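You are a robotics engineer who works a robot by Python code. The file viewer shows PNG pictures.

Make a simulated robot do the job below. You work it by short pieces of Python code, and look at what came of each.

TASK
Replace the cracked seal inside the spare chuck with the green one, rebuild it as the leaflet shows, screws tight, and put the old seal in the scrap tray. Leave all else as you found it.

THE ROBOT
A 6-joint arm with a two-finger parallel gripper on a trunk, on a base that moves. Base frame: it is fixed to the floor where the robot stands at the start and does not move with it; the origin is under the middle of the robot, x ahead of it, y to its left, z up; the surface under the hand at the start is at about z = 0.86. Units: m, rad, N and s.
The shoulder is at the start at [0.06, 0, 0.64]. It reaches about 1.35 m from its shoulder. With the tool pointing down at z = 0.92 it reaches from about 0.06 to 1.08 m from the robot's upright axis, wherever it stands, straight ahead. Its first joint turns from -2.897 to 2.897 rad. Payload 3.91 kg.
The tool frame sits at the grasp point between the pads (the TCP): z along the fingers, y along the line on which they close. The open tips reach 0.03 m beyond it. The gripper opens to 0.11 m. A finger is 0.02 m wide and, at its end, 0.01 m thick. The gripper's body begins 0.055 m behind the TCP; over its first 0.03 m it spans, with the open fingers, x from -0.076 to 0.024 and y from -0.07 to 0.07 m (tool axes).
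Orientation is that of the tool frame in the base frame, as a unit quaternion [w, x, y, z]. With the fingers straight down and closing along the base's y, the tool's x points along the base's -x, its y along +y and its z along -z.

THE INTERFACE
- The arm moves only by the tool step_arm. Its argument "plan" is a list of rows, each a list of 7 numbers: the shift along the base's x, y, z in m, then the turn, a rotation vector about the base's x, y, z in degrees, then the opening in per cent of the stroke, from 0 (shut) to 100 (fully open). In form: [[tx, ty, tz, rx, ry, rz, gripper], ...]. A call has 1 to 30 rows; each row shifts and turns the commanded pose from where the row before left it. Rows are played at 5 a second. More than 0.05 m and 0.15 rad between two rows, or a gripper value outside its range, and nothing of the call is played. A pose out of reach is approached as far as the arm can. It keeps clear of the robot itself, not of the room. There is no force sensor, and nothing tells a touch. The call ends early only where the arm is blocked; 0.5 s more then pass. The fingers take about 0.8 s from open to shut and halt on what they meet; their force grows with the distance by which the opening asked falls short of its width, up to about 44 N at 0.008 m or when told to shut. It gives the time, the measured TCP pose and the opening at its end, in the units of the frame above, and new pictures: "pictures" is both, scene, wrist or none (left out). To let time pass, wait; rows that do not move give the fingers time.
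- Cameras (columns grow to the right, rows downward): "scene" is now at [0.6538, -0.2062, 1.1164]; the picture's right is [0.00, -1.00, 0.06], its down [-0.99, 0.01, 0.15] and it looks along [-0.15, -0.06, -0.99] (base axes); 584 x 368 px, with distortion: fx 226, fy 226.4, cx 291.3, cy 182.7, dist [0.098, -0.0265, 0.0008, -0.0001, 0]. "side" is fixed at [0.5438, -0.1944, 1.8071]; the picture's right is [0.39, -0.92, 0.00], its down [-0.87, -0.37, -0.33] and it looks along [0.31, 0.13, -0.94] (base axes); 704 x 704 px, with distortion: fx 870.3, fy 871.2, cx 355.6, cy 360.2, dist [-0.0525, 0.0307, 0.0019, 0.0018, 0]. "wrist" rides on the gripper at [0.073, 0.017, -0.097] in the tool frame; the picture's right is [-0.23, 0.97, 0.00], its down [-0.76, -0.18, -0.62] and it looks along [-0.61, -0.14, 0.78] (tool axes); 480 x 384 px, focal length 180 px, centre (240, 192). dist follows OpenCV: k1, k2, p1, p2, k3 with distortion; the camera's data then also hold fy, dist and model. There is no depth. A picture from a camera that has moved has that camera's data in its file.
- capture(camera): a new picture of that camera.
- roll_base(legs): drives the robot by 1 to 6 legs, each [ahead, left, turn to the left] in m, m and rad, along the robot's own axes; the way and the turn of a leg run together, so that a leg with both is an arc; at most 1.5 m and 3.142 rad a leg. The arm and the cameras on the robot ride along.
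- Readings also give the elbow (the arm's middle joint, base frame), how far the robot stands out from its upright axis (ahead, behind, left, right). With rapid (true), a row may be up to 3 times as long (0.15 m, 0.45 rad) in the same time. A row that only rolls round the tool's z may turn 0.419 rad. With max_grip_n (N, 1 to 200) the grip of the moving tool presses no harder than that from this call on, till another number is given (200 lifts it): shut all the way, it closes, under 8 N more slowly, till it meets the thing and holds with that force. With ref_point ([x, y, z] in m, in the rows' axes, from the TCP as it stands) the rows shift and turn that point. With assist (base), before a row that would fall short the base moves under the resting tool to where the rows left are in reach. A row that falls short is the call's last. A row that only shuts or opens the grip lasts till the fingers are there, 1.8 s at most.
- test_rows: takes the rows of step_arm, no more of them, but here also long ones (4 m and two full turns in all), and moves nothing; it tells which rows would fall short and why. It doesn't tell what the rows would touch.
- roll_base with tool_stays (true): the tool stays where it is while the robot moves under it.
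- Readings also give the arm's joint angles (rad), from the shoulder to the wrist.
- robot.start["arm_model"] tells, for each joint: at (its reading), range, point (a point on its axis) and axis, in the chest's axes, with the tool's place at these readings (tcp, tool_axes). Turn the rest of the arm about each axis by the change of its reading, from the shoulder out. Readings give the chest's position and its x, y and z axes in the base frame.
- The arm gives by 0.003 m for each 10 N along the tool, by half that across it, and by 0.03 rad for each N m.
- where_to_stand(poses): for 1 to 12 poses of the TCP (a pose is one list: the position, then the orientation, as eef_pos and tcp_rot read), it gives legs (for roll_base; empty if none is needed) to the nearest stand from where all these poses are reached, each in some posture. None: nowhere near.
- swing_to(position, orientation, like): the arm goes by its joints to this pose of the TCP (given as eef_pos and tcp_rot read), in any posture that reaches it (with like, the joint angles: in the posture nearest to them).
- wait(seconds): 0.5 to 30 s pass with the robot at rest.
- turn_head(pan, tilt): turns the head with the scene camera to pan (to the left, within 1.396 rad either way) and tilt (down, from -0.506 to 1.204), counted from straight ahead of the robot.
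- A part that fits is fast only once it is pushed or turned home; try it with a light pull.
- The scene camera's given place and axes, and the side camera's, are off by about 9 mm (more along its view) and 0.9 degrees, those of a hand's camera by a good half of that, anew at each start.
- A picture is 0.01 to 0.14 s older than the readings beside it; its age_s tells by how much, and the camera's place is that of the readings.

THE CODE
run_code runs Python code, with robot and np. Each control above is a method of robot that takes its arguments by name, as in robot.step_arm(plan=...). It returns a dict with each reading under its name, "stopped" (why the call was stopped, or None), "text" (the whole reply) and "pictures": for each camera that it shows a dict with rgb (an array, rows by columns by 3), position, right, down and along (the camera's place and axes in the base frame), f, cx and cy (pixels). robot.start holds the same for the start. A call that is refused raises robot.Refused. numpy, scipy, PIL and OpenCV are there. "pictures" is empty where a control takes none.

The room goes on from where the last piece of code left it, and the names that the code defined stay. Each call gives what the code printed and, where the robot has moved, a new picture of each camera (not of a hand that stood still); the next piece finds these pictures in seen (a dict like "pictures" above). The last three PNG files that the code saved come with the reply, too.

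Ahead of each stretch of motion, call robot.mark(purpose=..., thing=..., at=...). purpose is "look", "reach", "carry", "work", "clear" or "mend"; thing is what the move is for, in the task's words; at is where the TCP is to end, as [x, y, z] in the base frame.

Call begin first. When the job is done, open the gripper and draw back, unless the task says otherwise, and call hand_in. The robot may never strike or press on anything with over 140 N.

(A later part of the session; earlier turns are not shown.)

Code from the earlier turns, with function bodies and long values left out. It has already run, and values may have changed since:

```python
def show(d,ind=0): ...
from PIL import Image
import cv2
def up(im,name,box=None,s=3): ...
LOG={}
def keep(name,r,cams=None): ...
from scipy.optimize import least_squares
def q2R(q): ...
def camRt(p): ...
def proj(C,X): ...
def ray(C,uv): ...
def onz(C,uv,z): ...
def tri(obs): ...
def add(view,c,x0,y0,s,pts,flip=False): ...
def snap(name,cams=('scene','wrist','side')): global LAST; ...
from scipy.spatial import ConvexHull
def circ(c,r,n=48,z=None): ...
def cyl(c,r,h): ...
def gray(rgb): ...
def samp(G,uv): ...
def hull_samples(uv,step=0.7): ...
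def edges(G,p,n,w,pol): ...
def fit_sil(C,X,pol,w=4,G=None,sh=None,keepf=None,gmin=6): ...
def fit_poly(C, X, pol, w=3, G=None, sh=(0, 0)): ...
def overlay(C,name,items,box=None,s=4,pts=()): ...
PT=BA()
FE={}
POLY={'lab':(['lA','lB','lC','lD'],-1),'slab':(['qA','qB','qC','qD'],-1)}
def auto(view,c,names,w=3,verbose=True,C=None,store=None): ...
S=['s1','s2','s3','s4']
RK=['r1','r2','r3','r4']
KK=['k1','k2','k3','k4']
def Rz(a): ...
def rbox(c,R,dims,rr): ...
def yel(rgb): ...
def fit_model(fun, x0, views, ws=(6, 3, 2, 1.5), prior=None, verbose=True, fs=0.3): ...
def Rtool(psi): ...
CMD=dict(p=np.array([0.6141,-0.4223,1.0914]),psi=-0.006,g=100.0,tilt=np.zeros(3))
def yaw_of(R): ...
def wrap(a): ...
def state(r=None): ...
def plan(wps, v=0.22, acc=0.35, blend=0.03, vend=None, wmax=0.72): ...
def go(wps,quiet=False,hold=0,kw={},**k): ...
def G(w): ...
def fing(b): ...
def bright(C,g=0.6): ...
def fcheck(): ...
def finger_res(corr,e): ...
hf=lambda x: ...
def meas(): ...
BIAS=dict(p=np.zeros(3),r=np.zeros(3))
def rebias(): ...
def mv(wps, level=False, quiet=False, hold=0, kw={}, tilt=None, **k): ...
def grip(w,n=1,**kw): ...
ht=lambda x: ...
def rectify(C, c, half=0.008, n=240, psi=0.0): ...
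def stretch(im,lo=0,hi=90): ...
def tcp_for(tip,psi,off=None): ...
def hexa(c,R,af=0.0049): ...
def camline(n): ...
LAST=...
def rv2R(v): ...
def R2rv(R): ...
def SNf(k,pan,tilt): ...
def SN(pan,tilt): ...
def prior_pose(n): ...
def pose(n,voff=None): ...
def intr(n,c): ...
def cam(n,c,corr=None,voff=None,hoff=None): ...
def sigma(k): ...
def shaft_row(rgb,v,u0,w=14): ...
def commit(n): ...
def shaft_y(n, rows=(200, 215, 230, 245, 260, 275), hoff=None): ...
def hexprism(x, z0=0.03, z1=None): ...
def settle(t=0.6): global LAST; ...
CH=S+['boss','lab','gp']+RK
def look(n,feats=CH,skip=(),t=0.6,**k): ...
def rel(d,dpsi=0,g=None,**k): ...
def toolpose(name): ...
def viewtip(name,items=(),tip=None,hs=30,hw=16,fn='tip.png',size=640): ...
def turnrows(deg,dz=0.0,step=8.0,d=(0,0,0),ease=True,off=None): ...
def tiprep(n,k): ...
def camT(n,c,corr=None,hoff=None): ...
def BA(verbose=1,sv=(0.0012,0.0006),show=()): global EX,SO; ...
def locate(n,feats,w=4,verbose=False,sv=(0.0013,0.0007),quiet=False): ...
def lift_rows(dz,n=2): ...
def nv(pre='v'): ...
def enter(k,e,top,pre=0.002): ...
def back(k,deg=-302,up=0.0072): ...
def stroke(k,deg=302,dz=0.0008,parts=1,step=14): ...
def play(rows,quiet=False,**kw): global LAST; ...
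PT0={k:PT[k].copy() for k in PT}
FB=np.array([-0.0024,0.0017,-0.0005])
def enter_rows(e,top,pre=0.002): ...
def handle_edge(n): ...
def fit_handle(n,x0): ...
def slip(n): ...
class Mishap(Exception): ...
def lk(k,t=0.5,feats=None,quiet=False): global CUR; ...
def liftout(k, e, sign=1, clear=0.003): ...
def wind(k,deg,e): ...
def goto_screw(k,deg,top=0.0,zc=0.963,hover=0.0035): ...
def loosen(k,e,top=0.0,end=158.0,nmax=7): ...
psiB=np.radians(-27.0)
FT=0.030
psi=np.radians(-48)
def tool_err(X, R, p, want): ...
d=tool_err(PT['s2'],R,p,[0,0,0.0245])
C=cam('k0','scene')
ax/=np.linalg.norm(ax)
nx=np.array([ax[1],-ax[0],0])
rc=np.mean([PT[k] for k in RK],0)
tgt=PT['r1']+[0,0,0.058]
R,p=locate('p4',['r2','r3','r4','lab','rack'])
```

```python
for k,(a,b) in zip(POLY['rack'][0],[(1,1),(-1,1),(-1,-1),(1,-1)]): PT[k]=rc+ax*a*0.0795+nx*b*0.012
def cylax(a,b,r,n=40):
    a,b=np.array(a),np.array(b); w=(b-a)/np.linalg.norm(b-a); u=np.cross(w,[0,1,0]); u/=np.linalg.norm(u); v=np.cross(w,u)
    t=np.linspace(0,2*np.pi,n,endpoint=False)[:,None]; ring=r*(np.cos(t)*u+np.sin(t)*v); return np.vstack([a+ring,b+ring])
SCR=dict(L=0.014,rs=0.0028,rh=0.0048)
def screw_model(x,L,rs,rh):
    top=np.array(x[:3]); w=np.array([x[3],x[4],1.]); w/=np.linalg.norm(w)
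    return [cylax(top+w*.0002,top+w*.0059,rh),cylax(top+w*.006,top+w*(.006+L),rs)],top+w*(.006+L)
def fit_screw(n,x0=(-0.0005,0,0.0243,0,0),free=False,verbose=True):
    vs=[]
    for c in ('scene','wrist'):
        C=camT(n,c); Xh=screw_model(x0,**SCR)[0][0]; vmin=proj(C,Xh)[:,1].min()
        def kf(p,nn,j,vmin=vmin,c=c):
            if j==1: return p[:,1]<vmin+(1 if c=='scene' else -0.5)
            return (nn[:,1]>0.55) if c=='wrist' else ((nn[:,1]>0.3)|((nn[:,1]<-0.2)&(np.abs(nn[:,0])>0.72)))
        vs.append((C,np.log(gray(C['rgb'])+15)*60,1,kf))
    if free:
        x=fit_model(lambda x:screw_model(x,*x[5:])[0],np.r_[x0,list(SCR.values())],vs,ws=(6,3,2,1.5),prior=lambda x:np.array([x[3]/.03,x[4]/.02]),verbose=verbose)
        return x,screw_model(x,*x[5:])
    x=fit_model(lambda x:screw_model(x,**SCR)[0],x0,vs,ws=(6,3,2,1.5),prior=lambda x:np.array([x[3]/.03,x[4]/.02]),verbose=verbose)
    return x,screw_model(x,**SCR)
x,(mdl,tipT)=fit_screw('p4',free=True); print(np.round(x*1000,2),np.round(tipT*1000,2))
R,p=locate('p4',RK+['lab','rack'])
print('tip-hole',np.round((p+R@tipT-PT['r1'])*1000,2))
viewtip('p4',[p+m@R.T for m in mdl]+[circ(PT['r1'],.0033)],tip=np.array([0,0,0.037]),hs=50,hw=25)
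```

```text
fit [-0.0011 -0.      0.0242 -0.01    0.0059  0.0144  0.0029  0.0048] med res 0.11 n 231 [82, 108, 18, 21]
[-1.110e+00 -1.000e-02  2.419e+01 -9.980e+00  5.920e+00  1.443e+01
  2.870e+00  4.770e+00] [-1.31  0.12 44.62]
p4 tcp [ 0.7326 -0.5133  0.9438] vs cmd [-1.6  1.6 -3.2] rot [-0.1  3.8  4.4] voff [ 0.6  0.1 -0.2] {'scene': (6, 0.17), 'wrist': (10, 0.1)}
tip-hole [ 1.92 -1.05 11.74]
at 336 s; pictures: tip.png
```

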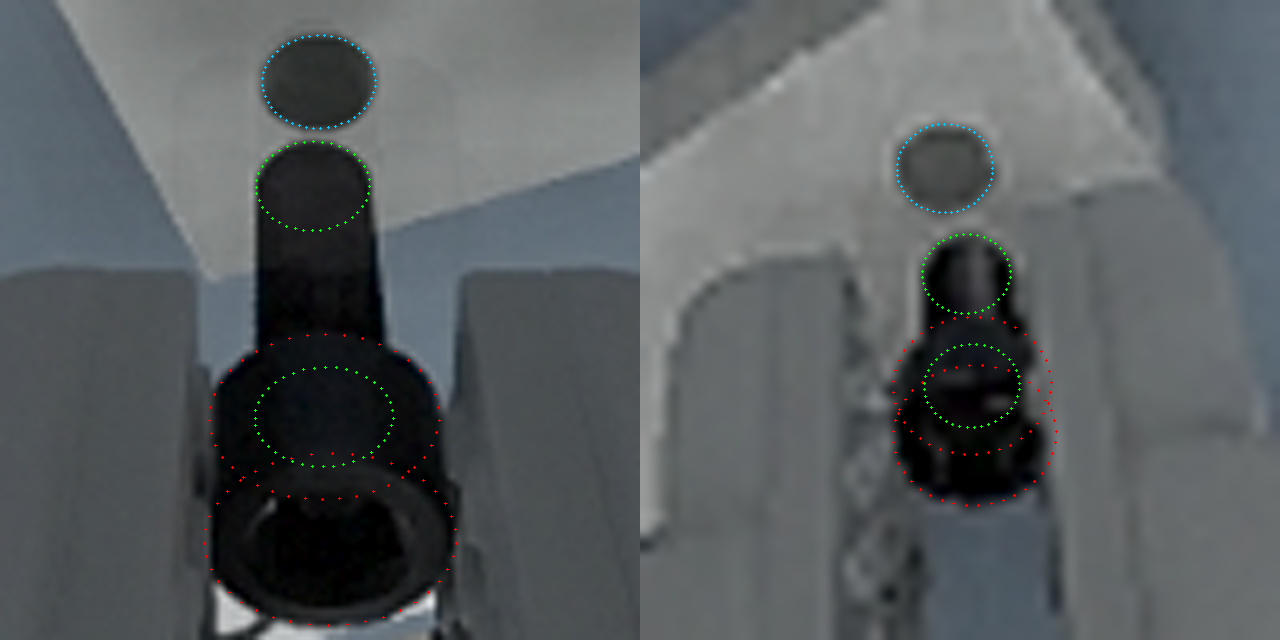

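```python
SCR=dict(L=0.0144,rs=0.00287,rh=0.00477)
def see(feats,t=0.6,pre='w'):
    global CUR
    n=nv(pre); settle(t) if t else None
    snap(n,('scene','wrist')); R,p=locate(n,feats,quiet=True); CUR=n
    BIAS['p']=p-CMD['p']; BIAS['r']=R2rv(R@Rtool(CMD['psi']).T); return R,p
def nfeat(n): return [sum((n,c) in d for d in LOG[n]['st'].values()) for c in('scene','wrist')]
def offs(target,ptT,feats,t=0.6):
    R,p=see(feats,t); e=p+R@ptT-target; print(CUR,'off',np.round(e*1000,2),'bias',np.round(BIAS['p']*1000,1),'rot',np.round(BIAS['r']*1000),nfeat(CUR),'open',LAST['opening']); return e
def centre(target,ptT,feats,e,h=0.0015,tol=0.00035,n=4):
    for i in range(n):
        if np.hypot(e[0],e[1])<tol and e[2]<h+0.0015: break
        dz=h-e[2] if i>0 or e[2]<0.005 else h+0.0012-e[2]
        rel([-e[0],-e[1],min(dz,0.0) if e[2]>0.0007 else dz],v=0.04,quiet=True); e=offs(target,ptT,feats)
    return e
def sink(target,ptT,feats,e,depth,v=0.02):
    rel([-e[0]*.5,-e[1]*.5,-depth-e[2]],v=v,quiet=True); return offs(target,ptT,feats)
RF=lambda k:[f for f in RK if f!=k and f not in FULL]+['lab','rack']
FULL=set()
e=p+R@tipT-PT['r1']
e=centre(PT['r1'],tipT,RF('r1'),e)
e=sink(PT['r1'],tipT,RF('r1'),e,0.003)
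x2,(mdl,tip2)=fit_screw(CUR,x[:5]); R,p=pose(CUR)
viewtip(CUR,[p+m@R.T for m in screw_model(x,**SCR)[0]]+[circ(PT['r1'],.0033)],tip=np.array([0,0,0.037]),hs=50,hw=25)
```

```text
w72 off [0.76 0.54 4.48] bias [-0.9  2.3 -1.5] rot [-1.  4.  5.] [5, 9] open 0.0087
w73 off [ 0.55 -0.55  1.4 ] bias [-0.2  1.7 -1.6] rot [-0.  4.  5.] [5, 9] open 0.0087
w74 off [-0.41  0.61  1.33] bias [-0.6  2.3 -1.6] rot [-0.  4.  5.] [5, 9] open 0.0087
w75 off [-0.15 -0.93  0.86] bias [-0.8  1.4 -2.1] rot [0. 3. 5.] [5, 9] open 0.0087
w76 off [-0.98 -0.58 -2.85] bias [-1.7  1.1 -1.9] rot [3. 2. 5.] [4, 8] open 0.0087
fit [-1.600e-03 -1.000e-04  2.430e-02  1.182e-01  9.100e-03] med res 0.19 n 192 [87, 72, 19, 12]
at 342 s; pictures: scene, wrist, side, tip.png
```

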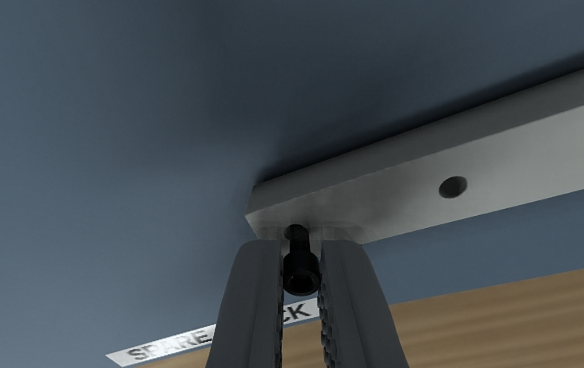

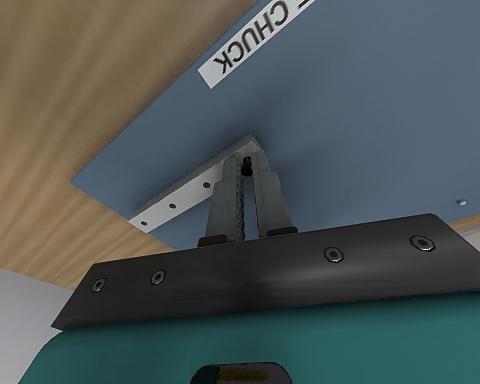

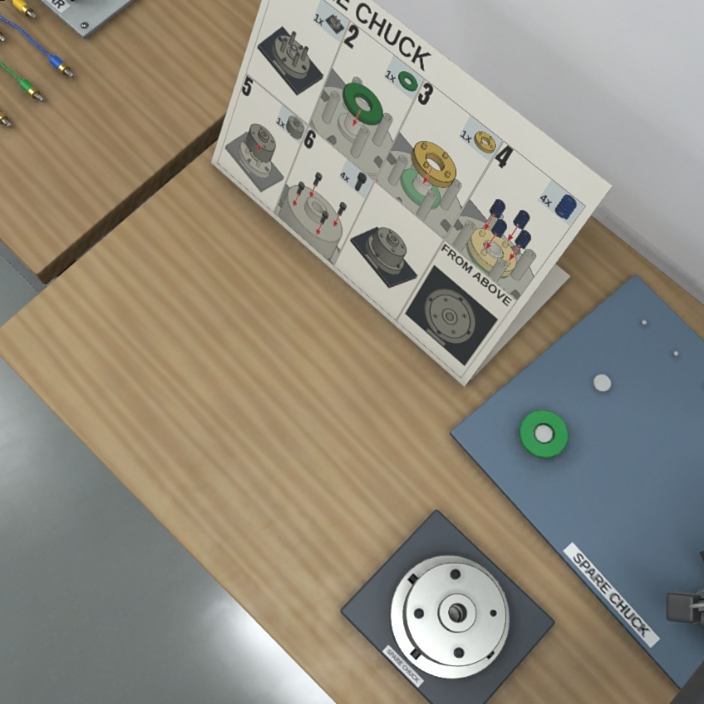

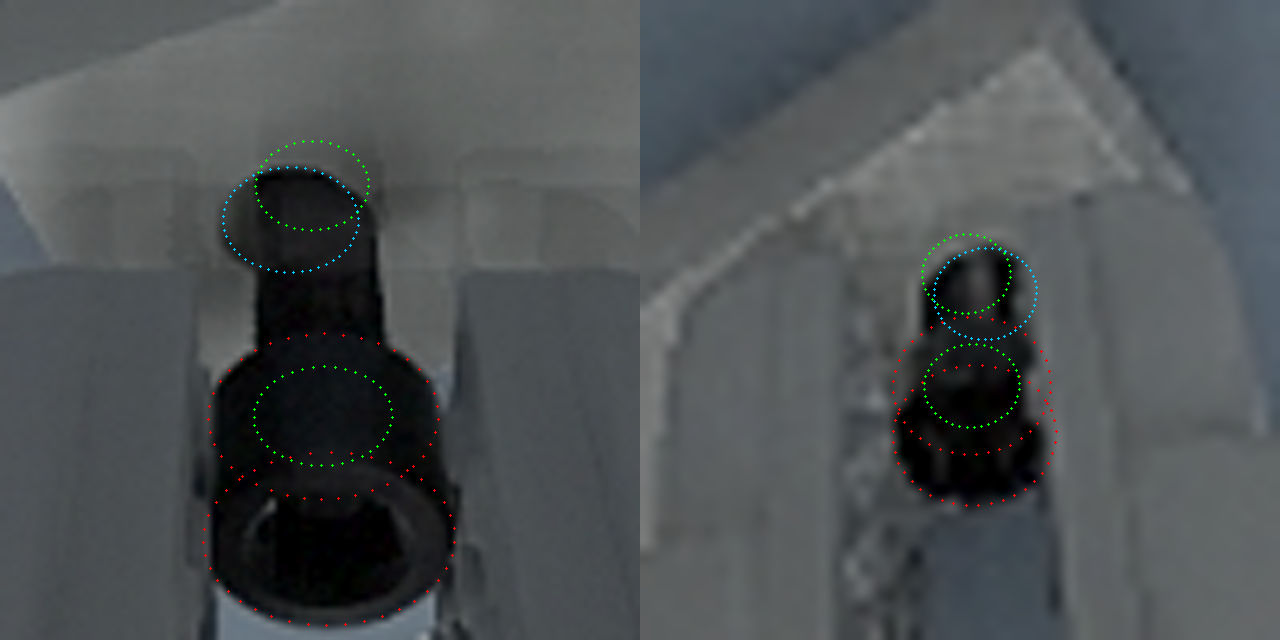

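```python
rel([-e[0]*.7,-e[1]*.5,-0.0134-e[2]],v=0.03,quiet=True)
robot.mark(purpose="clear",thing="first screw in the rack",at=(PT['r1']+[0,0,0.06]).tolist())
grip(0.022)
FULL.add('r1'); DEAD={'s2'}
PSI={'s1':0.0,'s2':-48.0,'s3':0.0,'s4':-48.0}; RACK={'s2':'r1','s1':'r2','s3':'r3','s4':'r4'}
CB=np.array([-0.0028,0.0017,-0.0015]); RB=np.array([-0.0010,0.0018,-0.0018])
for k in S:
    PT['o'+k]=PT0[k]-[0,0,0.006]; FE['o'+k]=('cyl',0.0034,0.0,+1)
def CF(skip=None): return [('o'+k if k in DEAD else k) for k in S if k!=skip]+['boss','lab','gp','slab']
def over_screw(k):
    BIAS['p']=CB.copy(); tgt=PT[k]+[0,0,FT+0.010]; p=CMD['p']+RB
    robot.mark(purpose="reach",thing="next loose screw",at=tgt.tolist())
    mv([([p[0],p[1],1.0],None,G(0.022)),(tgt+[0,0,0.018],np.radians(PSI[k])),(tgt,)],blend=[0.05,0.016],quiet=True)
    e=offs(PT[k],np.array([0,0,0.0243]),CF())
    o=[(cam(CUR,c),auto(CUR,c,[k],store={},verbose=False).get(k)) for c in ('scene','wrist')]
    if all(u is not None for C,u in o): print(k,np.round((tri(o)[0]-PT0[k])*1000,2))
    return e
e=over_screw('s1')
R,p=pose(CUR); viewtip(CUR,[cyl(PT['s1'],.005,.006),circ(PT['os2'],.0034)],tip=np.array([0,0,0.04]),hs=70,hw=35)
```

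```text
pos [0.7295, -0.5122, 0.9187] psi -47.6 | err mm [-2.6  1.5 -1.9] rot mrad [2. 4. 6.] | open 0.0214 j6 0.39 t 344.0 
w77 off [ 0.98  1.19 14.05] bias [-1.8  2.8 -3.1] rot [ 0. -0.  3.] [1, 13] open 0.0214
s1 [ 0.34 -0.02  3.68]
at 348 s; pictures: scene, wrist, side, tip.png
```

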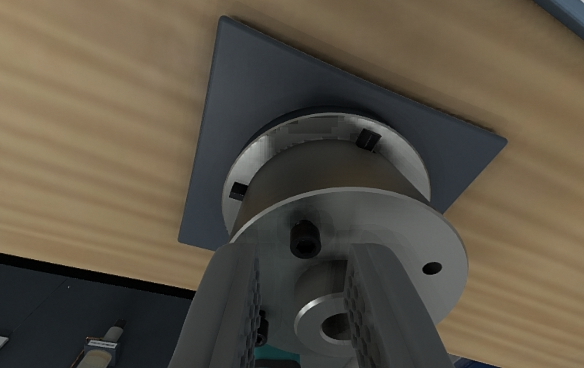

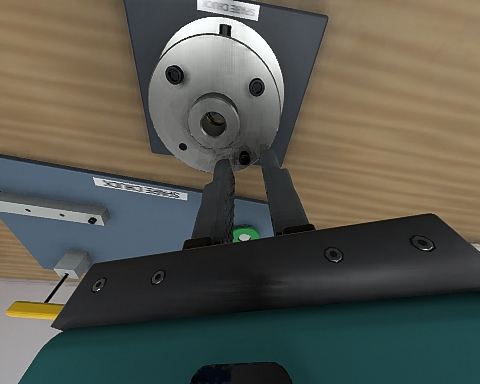

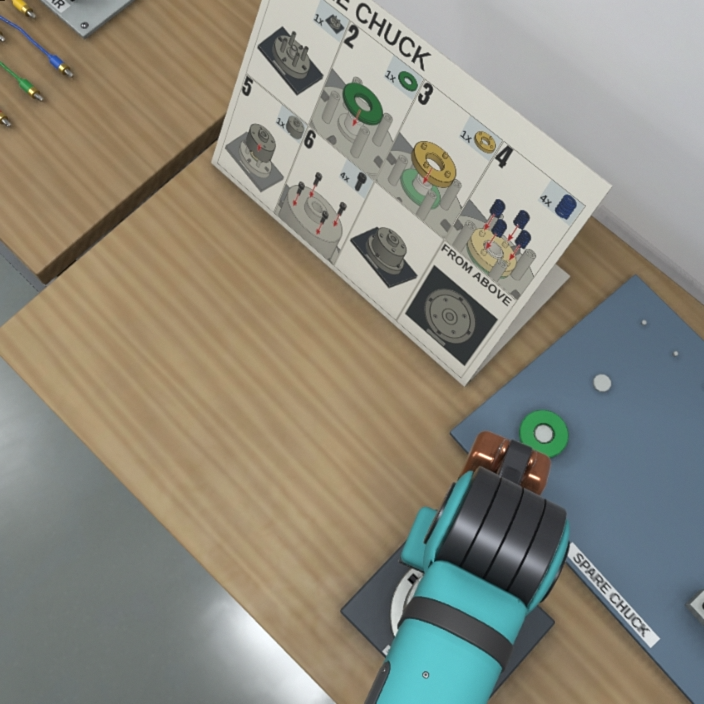

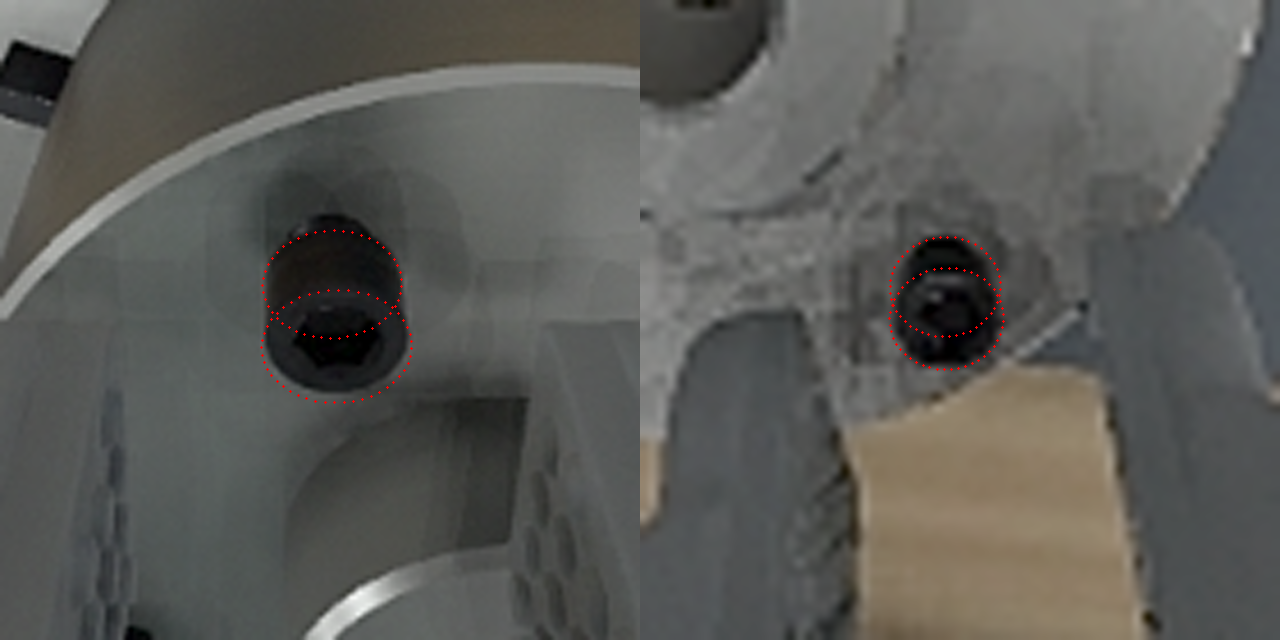

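```python
def head_only(n,x0=(-0.0005,0,0.0243)):
    vs=[]
    for c in ('scene','wrist'):
        C=camT(n,c); vs.append((C,np.log(gray(C['rgb'])+15)*60,1,lambda p,nn,j:nn[:,1]>0.4))
    return fit_model(lambda x:screw_model([*x,0,0],**SCR)[0][:1],x0,vs,ws=(8,3,2),prior=lambda x:np.array([x[1]/.001,x[0]/.005]),verbose=False)
def take_screw(k,e):
    robot.mark(purpose="reach",thing="loose screw",at=(pose(CUR)[1]-e).tolist())
    rel([-e[0]*.8,-e[1]*.7,-e[2]-0.0004],g=G(0.017),v=0.05,quiet=True)
    grip(0,max_grip_n=20,quiet=True)
    robot.mark(purpose="carry",thing="screw to the rack",at=(PT[RACK[k]]+[0,0,0.031]).tolist())
    rel([0,0,0.007],v=0.025,quiet=True)
    R,p=see(CF(k),t=0); h=head_only(CUR); print('head in tool',np.round(h*1000,1),'risen',np.round((p+R@h-PT[k])*1000,1),'open',LAST['opening'])
    if (p+R@h-PT[k])[2]<0.003 or LAST['opening']<0.007: raise Mishap('screw did not follow')
    DEAD.add(k); return h
def screw_into(hole,feats,h,depth,bias,via_z=1.0,hover=0.009):
    BIAS['p']=bias.copy(); psi=CMD['psi']; p=pose(CUR)[1]
    tgt=hole+[0,0,hover]-Rtool(psi)@(h+[0,0,0.0204])
    mv([([p[0],p[1],via_z+0.012],),([tgt[0],tgt[1],max(tgt[2]+0.025,via_z-0.02)],),(tgt,)],blend=[0.018,0.025],quiet=True)
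    R,p=see(feats); x,(mdl,tipT)=fit_screw(CUR,(*h,0,0)); e=p+R@tipT-hole; print('tip',np.round(tipT*1000,1),'off',np.round(e*1000,2),nfeat(CUR))
    viewtip(CUR,[p+m@R.T for m in mdl]+[circ(hole,.0034)],tip=np.array([0,0,0.039]),hs=50,hw=25,size=400,fn='a.png')
    rel([-e[0]*.85,-e[1]*.75,0.0015-e[2]],v=0.04,quiet=True); e=offs(hole,tipT,feats)
    if np.hypot(e[0],e[1])>0.0009:
        rel([-e[0]*.7,-e[1]*.5,0.001-e[2]],v=0.04,quiet=True); e=offs(hole,tipT,feats)
    rel([-e[0]*.5,-e[1]*.3,-0.004-e[2]],v=0.02,quiet=True); e=offs(hole,tipT,feats,t=0.5)
    h2=head_only(CUR,x[:3])
    if e[2]>-0.0025 or abs(h2[2]-x[2])>0.0012: print(h2,x); raise Mishap('screw not entering')
    rel([-e[0]*.6,-e[1]*.4,-depth-e[2]],v=0.03,quiet=True)
    return tipT
def rack_screw(k,e):
    h=take_screw(k,e); rk=RACK[k]
    screw_into(PT[rk],RF(rk),h,0.0134,RB)
    robot.mark(purpose="clear",thing="screw in the rack",at=(PT[rk]+[0,0,0.06]).tolist())
    grip(0.022,quiet=True); FULL.add(rk)
rack_screw('s1',e)
e=over_screw('s3')
```

```text
head in tool [ 0.   0.1 24.9] risen [ 0.2 -0.5  6.7] open 0.0091
fit [-0.0001 -0.0001  0.0247 -0.021   0.0131] med res 0.13 n 226 [79, 106, 18, 21]
tip [-0.5  0.2 45.1] off [0.64 0.95 9.81] [7, 10]
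w80 off [-0.38  1.    1.58] bias [-1.2  3.3 -1.1] rot [2. 4. 3.] [7, 10] open 0.0091
w81 off [-0.46  0.18  0.48] bias [-1.6  3.  -1.6] rot [2. 4. 3.] [7, 9] open 0.0091
w82 off [-0.71  0.38 -3.76] bias [-2.   3.3 -1.4] rot [1. 4. 3.] [7, 9] open 0.0091
w83 off [-0.17  0.51 14.88] bias [-2.8  2.2 -2.3] rot [2. 5. 4.] [2, 9] open 0.0219
s3 [-0.08 -0.2   3.92]
at 364 s; pictures: scene, wrist, side, a.png
```

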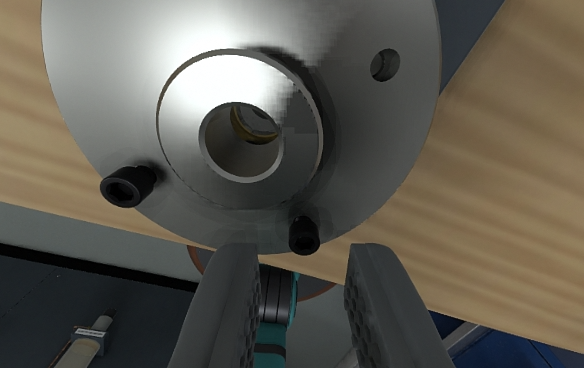

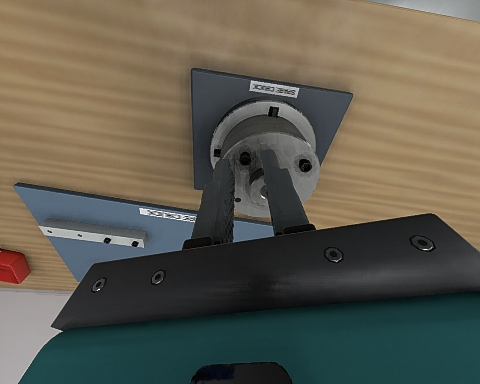

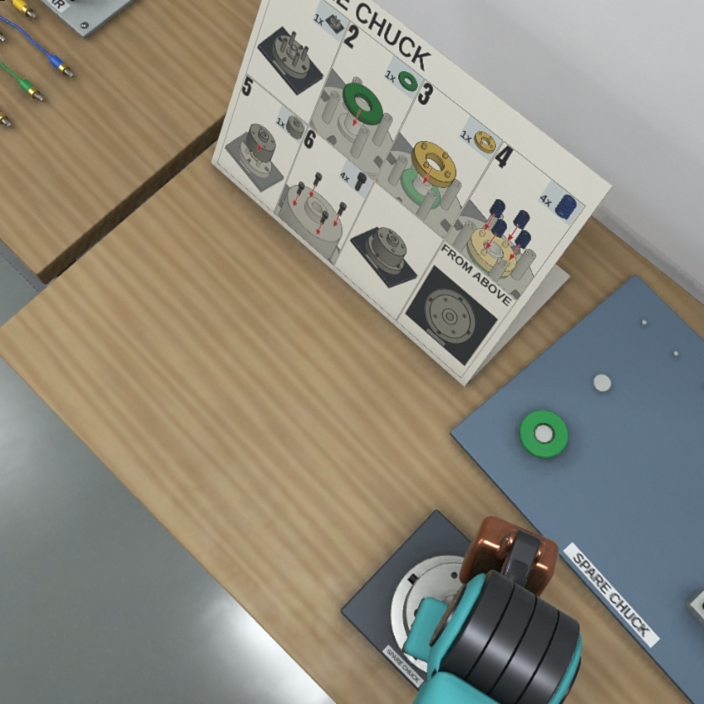

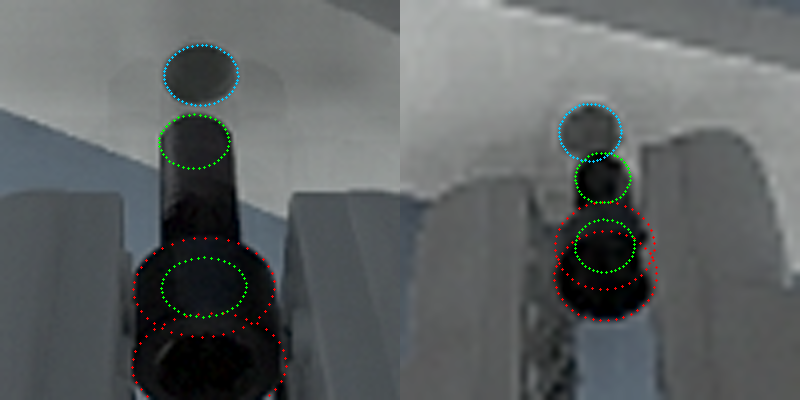

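```python
RB=np.array([-0.0014,0.0026,-0.0015]); CB=np.array([-0.0026,0.0021,-0.002])
rack_screw('s3',e)
e=over_screw('s4')
rack_screw('s4',e)
```

```text
head in tool [ 0.2  0.1 24. ] risen [-0.2 -0.2  7.3] open 0.009
fit [ 0.0002 -0.0001  0.024  -0.0068  0.0102] med res 0.16 n 233 [82, 107, 19, 23]
tip [ 0.1  0.1 44.4] off [0.81 0.06 9.19] [4, 7]
w86 off [-0.81 -0.85  1.36] bias [-1.5  1.6 -1.4] rot [3. 5. 3.] [3, 7] open 0.009
w87 off [-0.82 -0.83  1.39] bias [-2.1  1.2 -1. ] rot [3. 5. 3.] [3, 7] open 0.009
w88 off [-1.02  0.23 -4.04] bias [-2.7  2.1 -1. ] rot [2. 5. 2.] [3, 7] open 0.009
w89 off [-2.33 -1.11 14.9 ] bias [-4.7  1.  -2.8] rot [-0.  6.  3.] [3, 7] open 0.0217
s4 [0.02 0.27 3.79]
head in tool [-1.9 -0.  23.3] risen [ 3.  -0.8  7.9] open 0.0086
fit [ 0.      0.0001  0.0245 -0.0041  0.0061] med res 0.11 n 227 [82, 99, 18, 26]
tip [-0.1  0.2 44.9] off [-1.28  1.86  8.81] [4, 3]
w92 off [-0.17  0.98  1.13] bias [-1.4  3.5 -0.8] rot [1. 2. 1.] [3, 3] open 0.0086
w93 off [0.1  0.82 0.6 ] bias [-1.3  3.8 -1.2] rot [1. 2. 1.] [2, 3] open 0.0086
w94 off [ 0.1  -1.07 -3.8 ] bias [-1.3  2.  -1. ] rot [2. 1. 1.] [2, 3] open 0.0086
at 395 s; pictures: scene, wrist, side, a.png
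```

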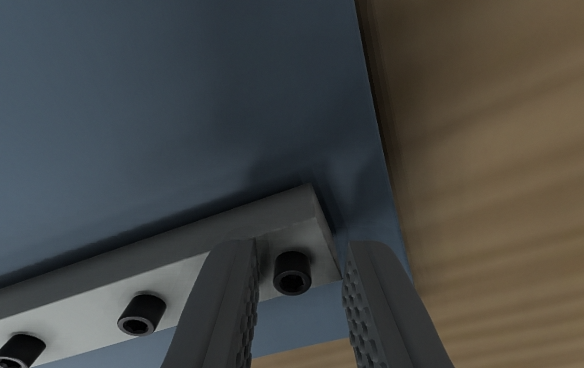

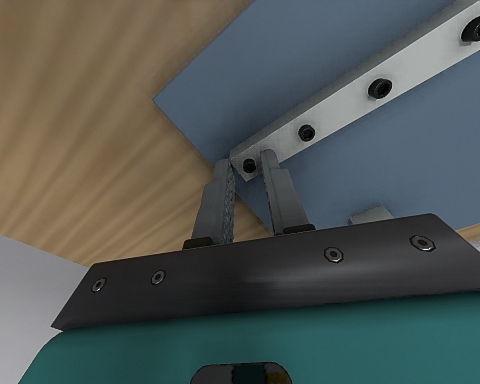

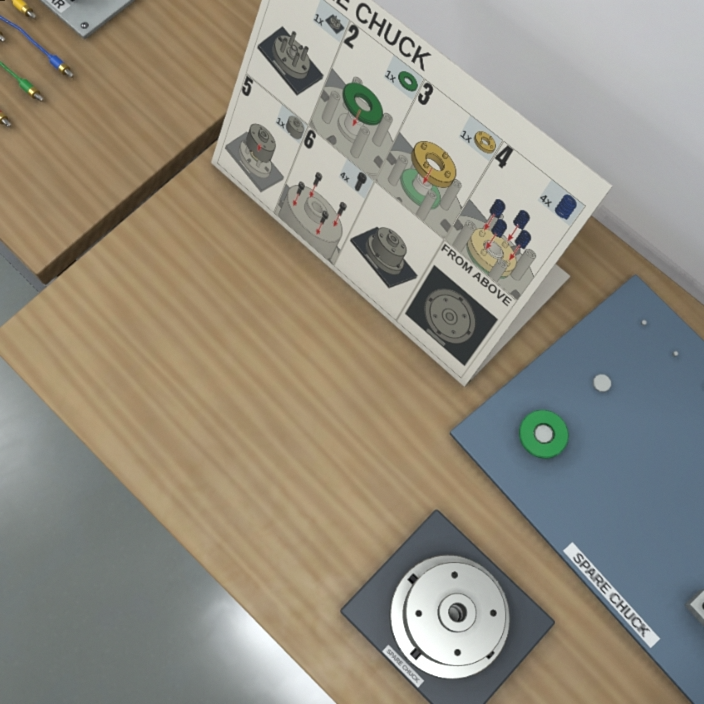

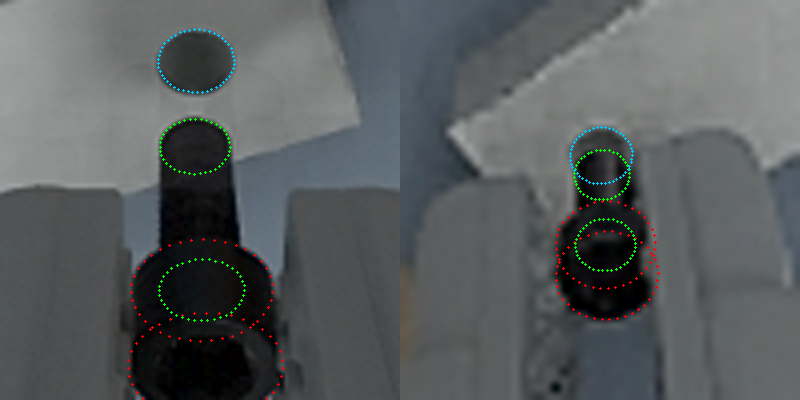

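```python
snap('sd1',('side',)); LOG['sd1']['pics']['side']
CC=np.mean([PT0[k] for k in S],0); print(CC,[np.round(np.linalg.norm(PT0[k]-CC),5) for k in S])
CYAW=np.arctan2(*(PT0['s1']-PT0['s4']+PT0['s2']-PT0['s3'])[1::-1]); print(np.degrees(CYAW))
def cc(r,z,n=90): return circ([CC[0],CC[1],z],r,n)
ims=[]
for n in ('p1','w77','a3','b3'):
    C=cam(n,'scene'); u=proj(C,CC-[0,0,.03]); h=135 if n in('p1','w77') else 110
    x0=int(np.clip(u[0]-h*1.2,0,584-2.4*h)); y0=int(np.clip(u[1]-h,0,368-2*h))
    im=overlay(bright(C,.7),None,[cc(.0495,.9405,120),np.vstack([cc(.0175,.9545),cc(.0175,.941)]),cc(.0495,.8905,120),np.vstack([cc(.0635,.8905,120)])],(x0,y0,x0+2.4*h,y0+2*h),330/h*1.0)
    ims.append(cv2.resize(im,(792,660)))
Image.fromarray(np.vstack([np.hstack(ims[:2]),np.hstack(ims[2:])])).save('a.png')
```

```text
[ 0.61735604 -0.27263886  0.94687349] [np.float64(0.03604), np.float64(0.03603), np.float64(0.03602), np.float64(0.03603)]
-20.980859475402106
at 395 s; pictures: a.png
```

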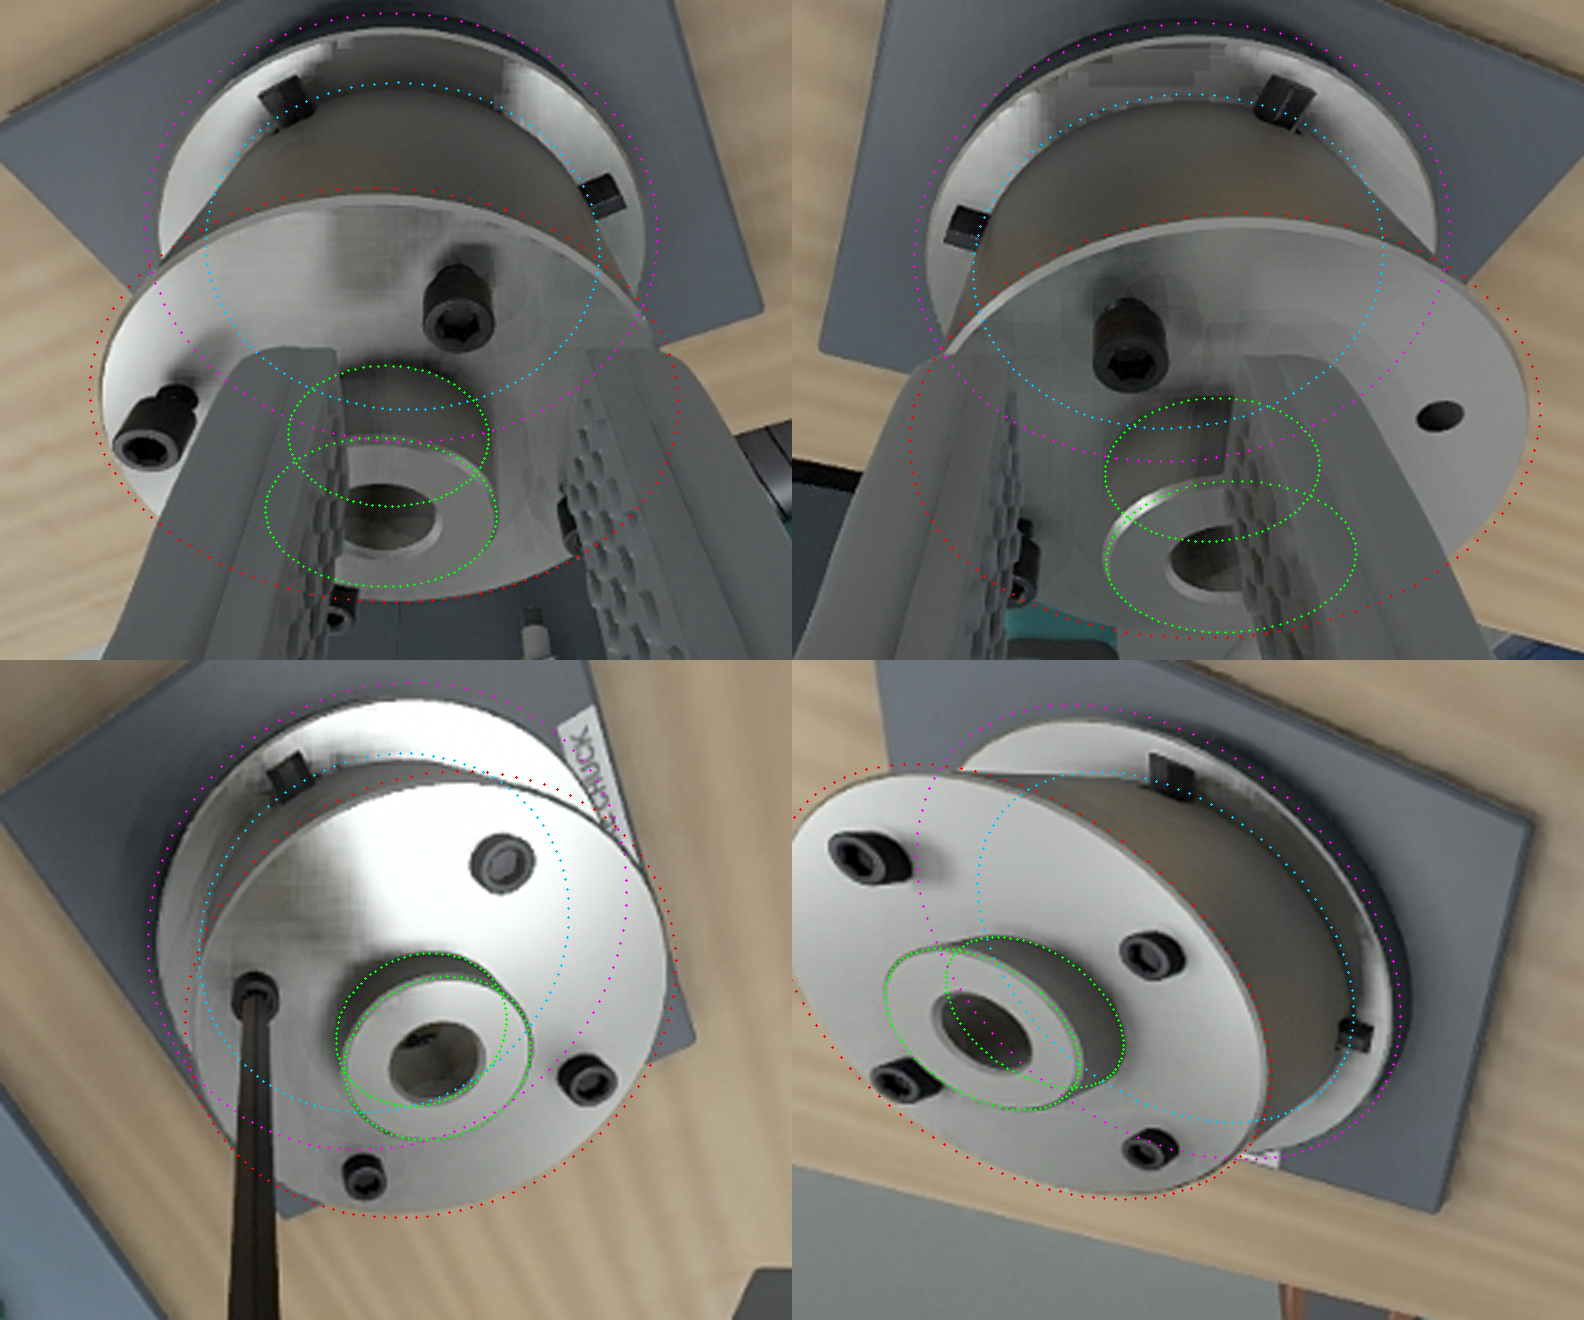

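```python
A=[];b=[]
for n,c,uvs in (('h3','scene',np.array([(1260,487),(1570,489)])/2.7),('b2','scene',np.array([(1330,889),(1570,915)])/2.7),('h1','scene',np.array([(1250,822),(1455,834)])/2.5),('k0','wrist',np.array([(3,251),(55,204)]))):
    C=cam(n,c)
    for uv in uvs:
        d=ray(C,uv); nn=np.array([d[1],-d[0]]); nn/=np.linalg.norm(nn); A.append(nn); b.append(nn@C['t'][:2])
X=np.linalg.lstsq(np.array(A),np.array(b),rcond=None)[0]; aa=np.array([np.cos(CYAW),np.sin(CYAW)])
print('room corner',X,X@aa,np.round(np.array(A)@X-b,3))
C=cam('b2','scene')
for uv in [(225,2),(700,335),(1275,703)]:
    P=onz(C,np.array(uv)/2.7,0.863); print('table back edge',P.round(3),P[:2]@aa)
print([ (k,round(PT[k][:2]@aa,3)) for k in KK+['bp','gp']])
def fit_circle(views,x0,pol,keep=None,ws=(3,2,1.5),**k):
    vs=[(cam(n,c),gray(cam(n,c)['rgb']),pol,keep(n,c) if keep else None) for n,c in views]
    return fit_model(lambda x:[circ(x[:3],x[3],180)],x0,vs,ws=ws,**k)
def notunder(n,c):
    C=cam(n,c); hull=proj(C,np.vstack([cc(.0495,.941),cc(.0495,.89)])); H=ConvexHull(hull)
    return lambda p,nn,j:(p@H.equations[:,:2].T+H.equations[:,2]).max(1)>2
xf=fit_circle([('p1','scene'),('w77','scene'),('a3','scene'),('b3','scene'),('start','scene'),('h3','scene'),('a5','scene'),('b2','wrist'),('sd1','side')],[CC[0],CC[1],.890,.0595],-1,notunder)
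xc=fit_circle([('a3','scene'),('b3','scene'),('start','scene'),('h3','scene'),('a7','scene'),('a8','scene'),('w83','scene'),('b2','wrist'),('sd1','side')],[CC[0],CC[1],.940,.048],-1)
for n in ('w77','w83','w89'):
    for k in ('os1','os2','os3'):
        o=[(cam(n,c),auto(n,c,[k],store={},verbose=False).get(k)) for c in ('scene','wrist')]
        if all(u is not None for C,u in o): print(n,k,np.round((tri(o)[0]-PT[k])*1000,2))
print(auto('sd1','side',['os1','os2','os3','os4'],store={}))
```

```text
room corner [ 0.68104922 -1.51627641] 1.1788076689316807 [ 0.    -0.004  0.003  0.003  0.001  0.002  0.001 -0.007]
table back edge [ 1.105 -0.323  0.863] 1.1476160339322266
table back edge [ 1.012 -0.556  0.863] 1.1442544448372223
table back edge [ 0.842 -1.034  0.863] 1.1568397397222536
[('k1', np.float64(1.075)), ('k2', np.float64(1.071)), ('k3', np.float64(1.066)), ('k4', np.float64(1.061)), ('bp', np.float64(0.984)), ('gp', np.float64(0.89))]
fit [ 0.6176 -0.2727  0.8893  0.0604] med res 0.28 n 957 [88, 98, 97, 115, 94, 83, 106, 100, 176]
fit [ 0.6174 -0.2726  0.941   0.0476] med res 0.16 n 1207 [114, 112, 150, 157, 142, 157, 35, 140, 200]
w77 os2 [0.   0.02 0.02]
w83 os2 [0.01 0.15 0.45]
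sd1 side os1 [ 0.47 -0.32 -0.26] dr mm -0.26 0.05 1.0 
sd1 side os2 [ 0.08 -0.04 -0.33] dr mm -0.33 0.07 1.0 
sd1 side os3 [-0.16 -0.35 -0.37] dr mm -0.37 0.07 1.0 
sd1 side os4 [ 0.23 -0.65 -0.36] dr mm -0.36 0.05 1.0 
{'os1': array([454.6542851 , 574.99628378]), 'os2': array([493.32596391, 613.07064007]), 'os3': array([457.55498694, 652.50348735]), 'os4': array([418.75592553, 613.47249337])}
at 395 s; pictures: none, as the robot has not moved
```

```python
for k in S: PT['o'+k]=np.array([PT0[k][0],PT0[k][1],0.941]); FE['o'+k]=('cyl',0.0033,0.0,+1)
PT['cv']=np.array([CC[0],CC[1],0.941])
psiC=CYAW-0.004
BIAS['p']=CB.copy(); p=CMD['p']+RB
tgt=np.array([CC[0],CC[1],0.9545+FT+0.010])
robot.mark(purpose="reach",thing="cover",at=tgt.tolist())
mv([([p[0],p[1],1.0],None,G(0.022)),(tgt+[0,0,0.02],psiC,G(0.054)),(tgt,)],blend=[0.05,0.018],quiet=True)
e=offs(PT['cv'],np.array([0,0,0.032]),CF())
R,p=pose(CUR); commit(CUR); CV0=CUR
overlay(bright(cam(CUR,'scene'),.7),'a.png',[cc(.0476,.941),cc(.018,.9535),cc(.0604,.8893),np.vstack([circ(PT['o'+k],.0033,16) for k in S])],(100,0,500,368),3);
```

```text
w95 off [ 0.62 -2.07 21.62] bias [-1.9  0.1 -1.8] rot [-2.  3.  6.] [2, 13] open 0.054
at 399 s; pictures: scene, wrist, side, a.png
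```

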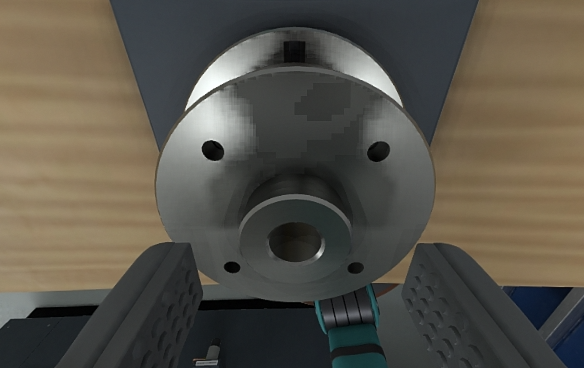

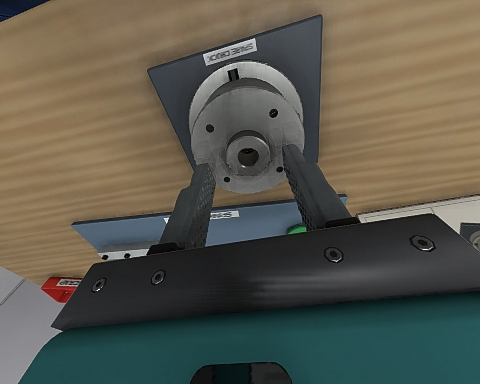

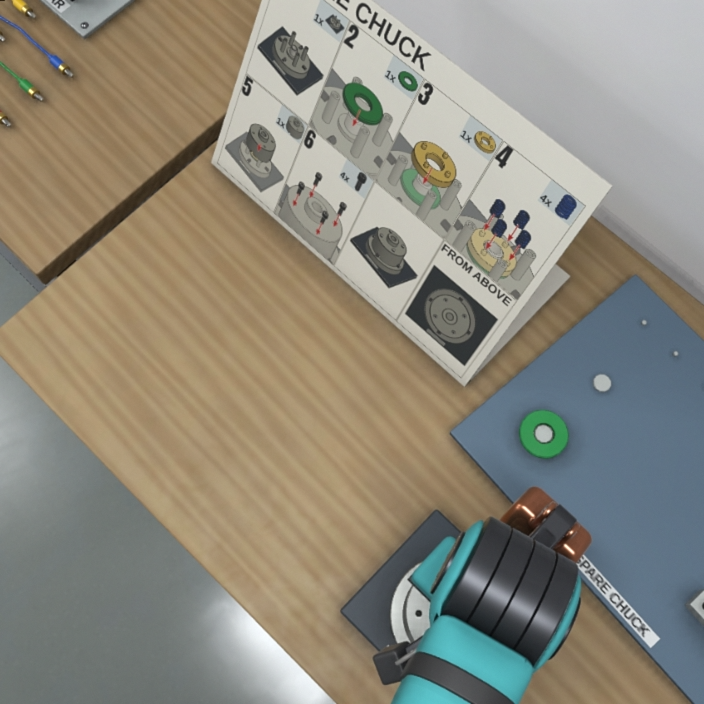

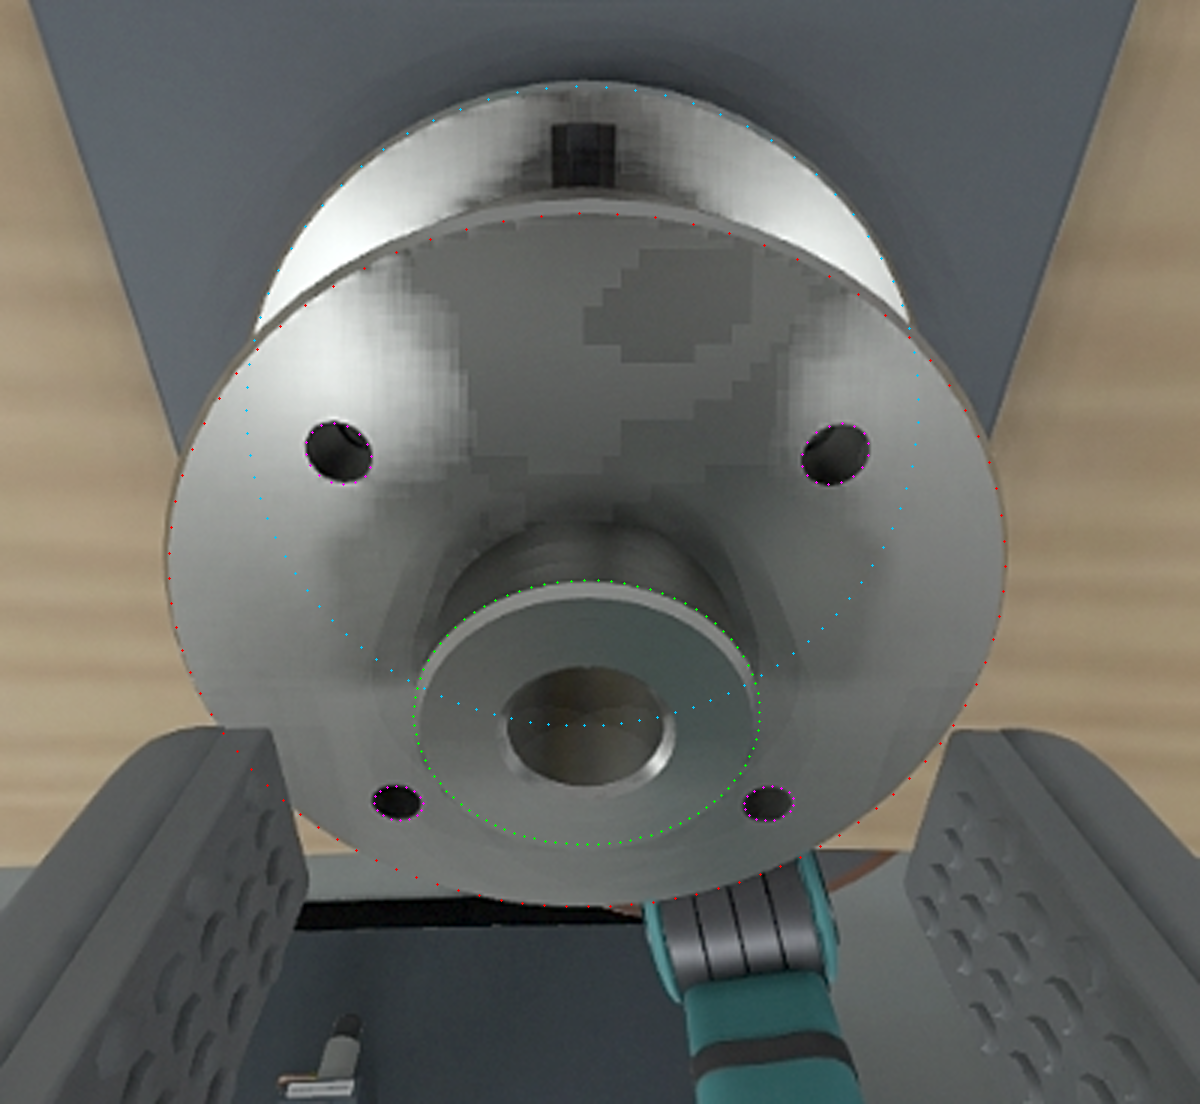

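```python
robot.mark(purpose="reach",thing="cover",at=(p-e).tolist())
rel([-e[0]*.85,-e[1]*.8,-e[2]],g=G(0.046),v=0.05,quiet=True)
grip(0,max_grip_n=200)
e=offs(PT['cv'],np.array([0,0,0.032]),CF(),t=0.5); CV1=CUR
R,p=pose(CUR)
def cover_in_tool(n,x0):
    # pose of the cover (top centre, rotation) in the tool frame from its screw holes
    x=np.array(x0,float); HL=np.array([[0.036*np.cos(a),0.036*np.sin(a),0] for a in np.radians([45,135,225,315])])
    for w in (5,2.5):
        D=[]
        for c in ('scene','wrist'):
            C=camT(n,c); Gy=gray(C['rgb'])
            for h in HL:
                X=x[:3]+rv2R(x[3:])@h; u=proj(C,X)
                if not(6<u[0]<Gy.shape[1]-6 and 6<u[1]<Gy.shape[0]-6): continue
                f=fit_sil(C,x[:3]+(circ(h,.0033)@rv2R(x[3:]).T),1,w,Gy)
                if f and f[2]>0.65 and abs(f[0][2])<1: D.append((C,h,u+f[0][:2],c))
        s=least_squares(lambda x:np.concatenate([proj(C,x[:3]+rv2R(x[3:])@h)-u for C,h,u,c in D]+[(x[3:5]-x0[3:5])/0.1]),x,loss='soft_l1',f_scale=.3,x_scale=1e-3); x=s.x
    print('cover in tool',np.round(x*1000,2),[d[3] for d in D],'res %.2f'%np.abs(s.fun).max()); return x
xc0=cover_in_tool(CUR,np.r_[R.T@(PT['cv']-p),0,0,0])
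robot.mark(purpose="carry",thing="cover",at=(p+[0,0,0.065]).tolist())
rel([0,0,0.006],v=0.015)
R,p=see(['lab','slab','gp']); xc1=cover_in_tool(CUR,xc0); print(np.round((p+R@xc1[:3]-PT['cv'])*1000,2),np.round(BIAS['p']*1000,1),nfeat(CUR))
```

```text
pos [0.6181, -0.2726, 0.9733] psi -21.1 | err mm [-1.3  0.4 -1.6] rot mrad [1. 4. 2.] | open 0.0357 j6 0.26 t 401.5 
w96 off [-1.4   0.57 -0.45] bias [-3.4  0.9 -2.3] rot [1. 4. 5.] [2, 11] open 0.0357
cover in tool [-1.560e+00 -2.000e-02  3.156e+01 -2.020e+00 -6.620e+00  1.940e+00] ['scene', 'scene', 'wrist', 'wrist'] res 0.13
pos [0.6163, -0.2715, 0.9769] psi -20.9 | err mm [-3.1  1.5 -4. ] rot mrad [-4.  3.  6.] | open 0.0357 j6 0.26 t 403.2 
cover in tool [ -1.71   0.06  31.74  -0.18 -13.95   0.77] ['scene', 'scene', 'wrist', 'wrist'] res 0.29
[0.81 0.73 3.39] [-2.8  1.8 -4.7] [0, 8]
at 404 s; pictures: scene, wrist, side
```

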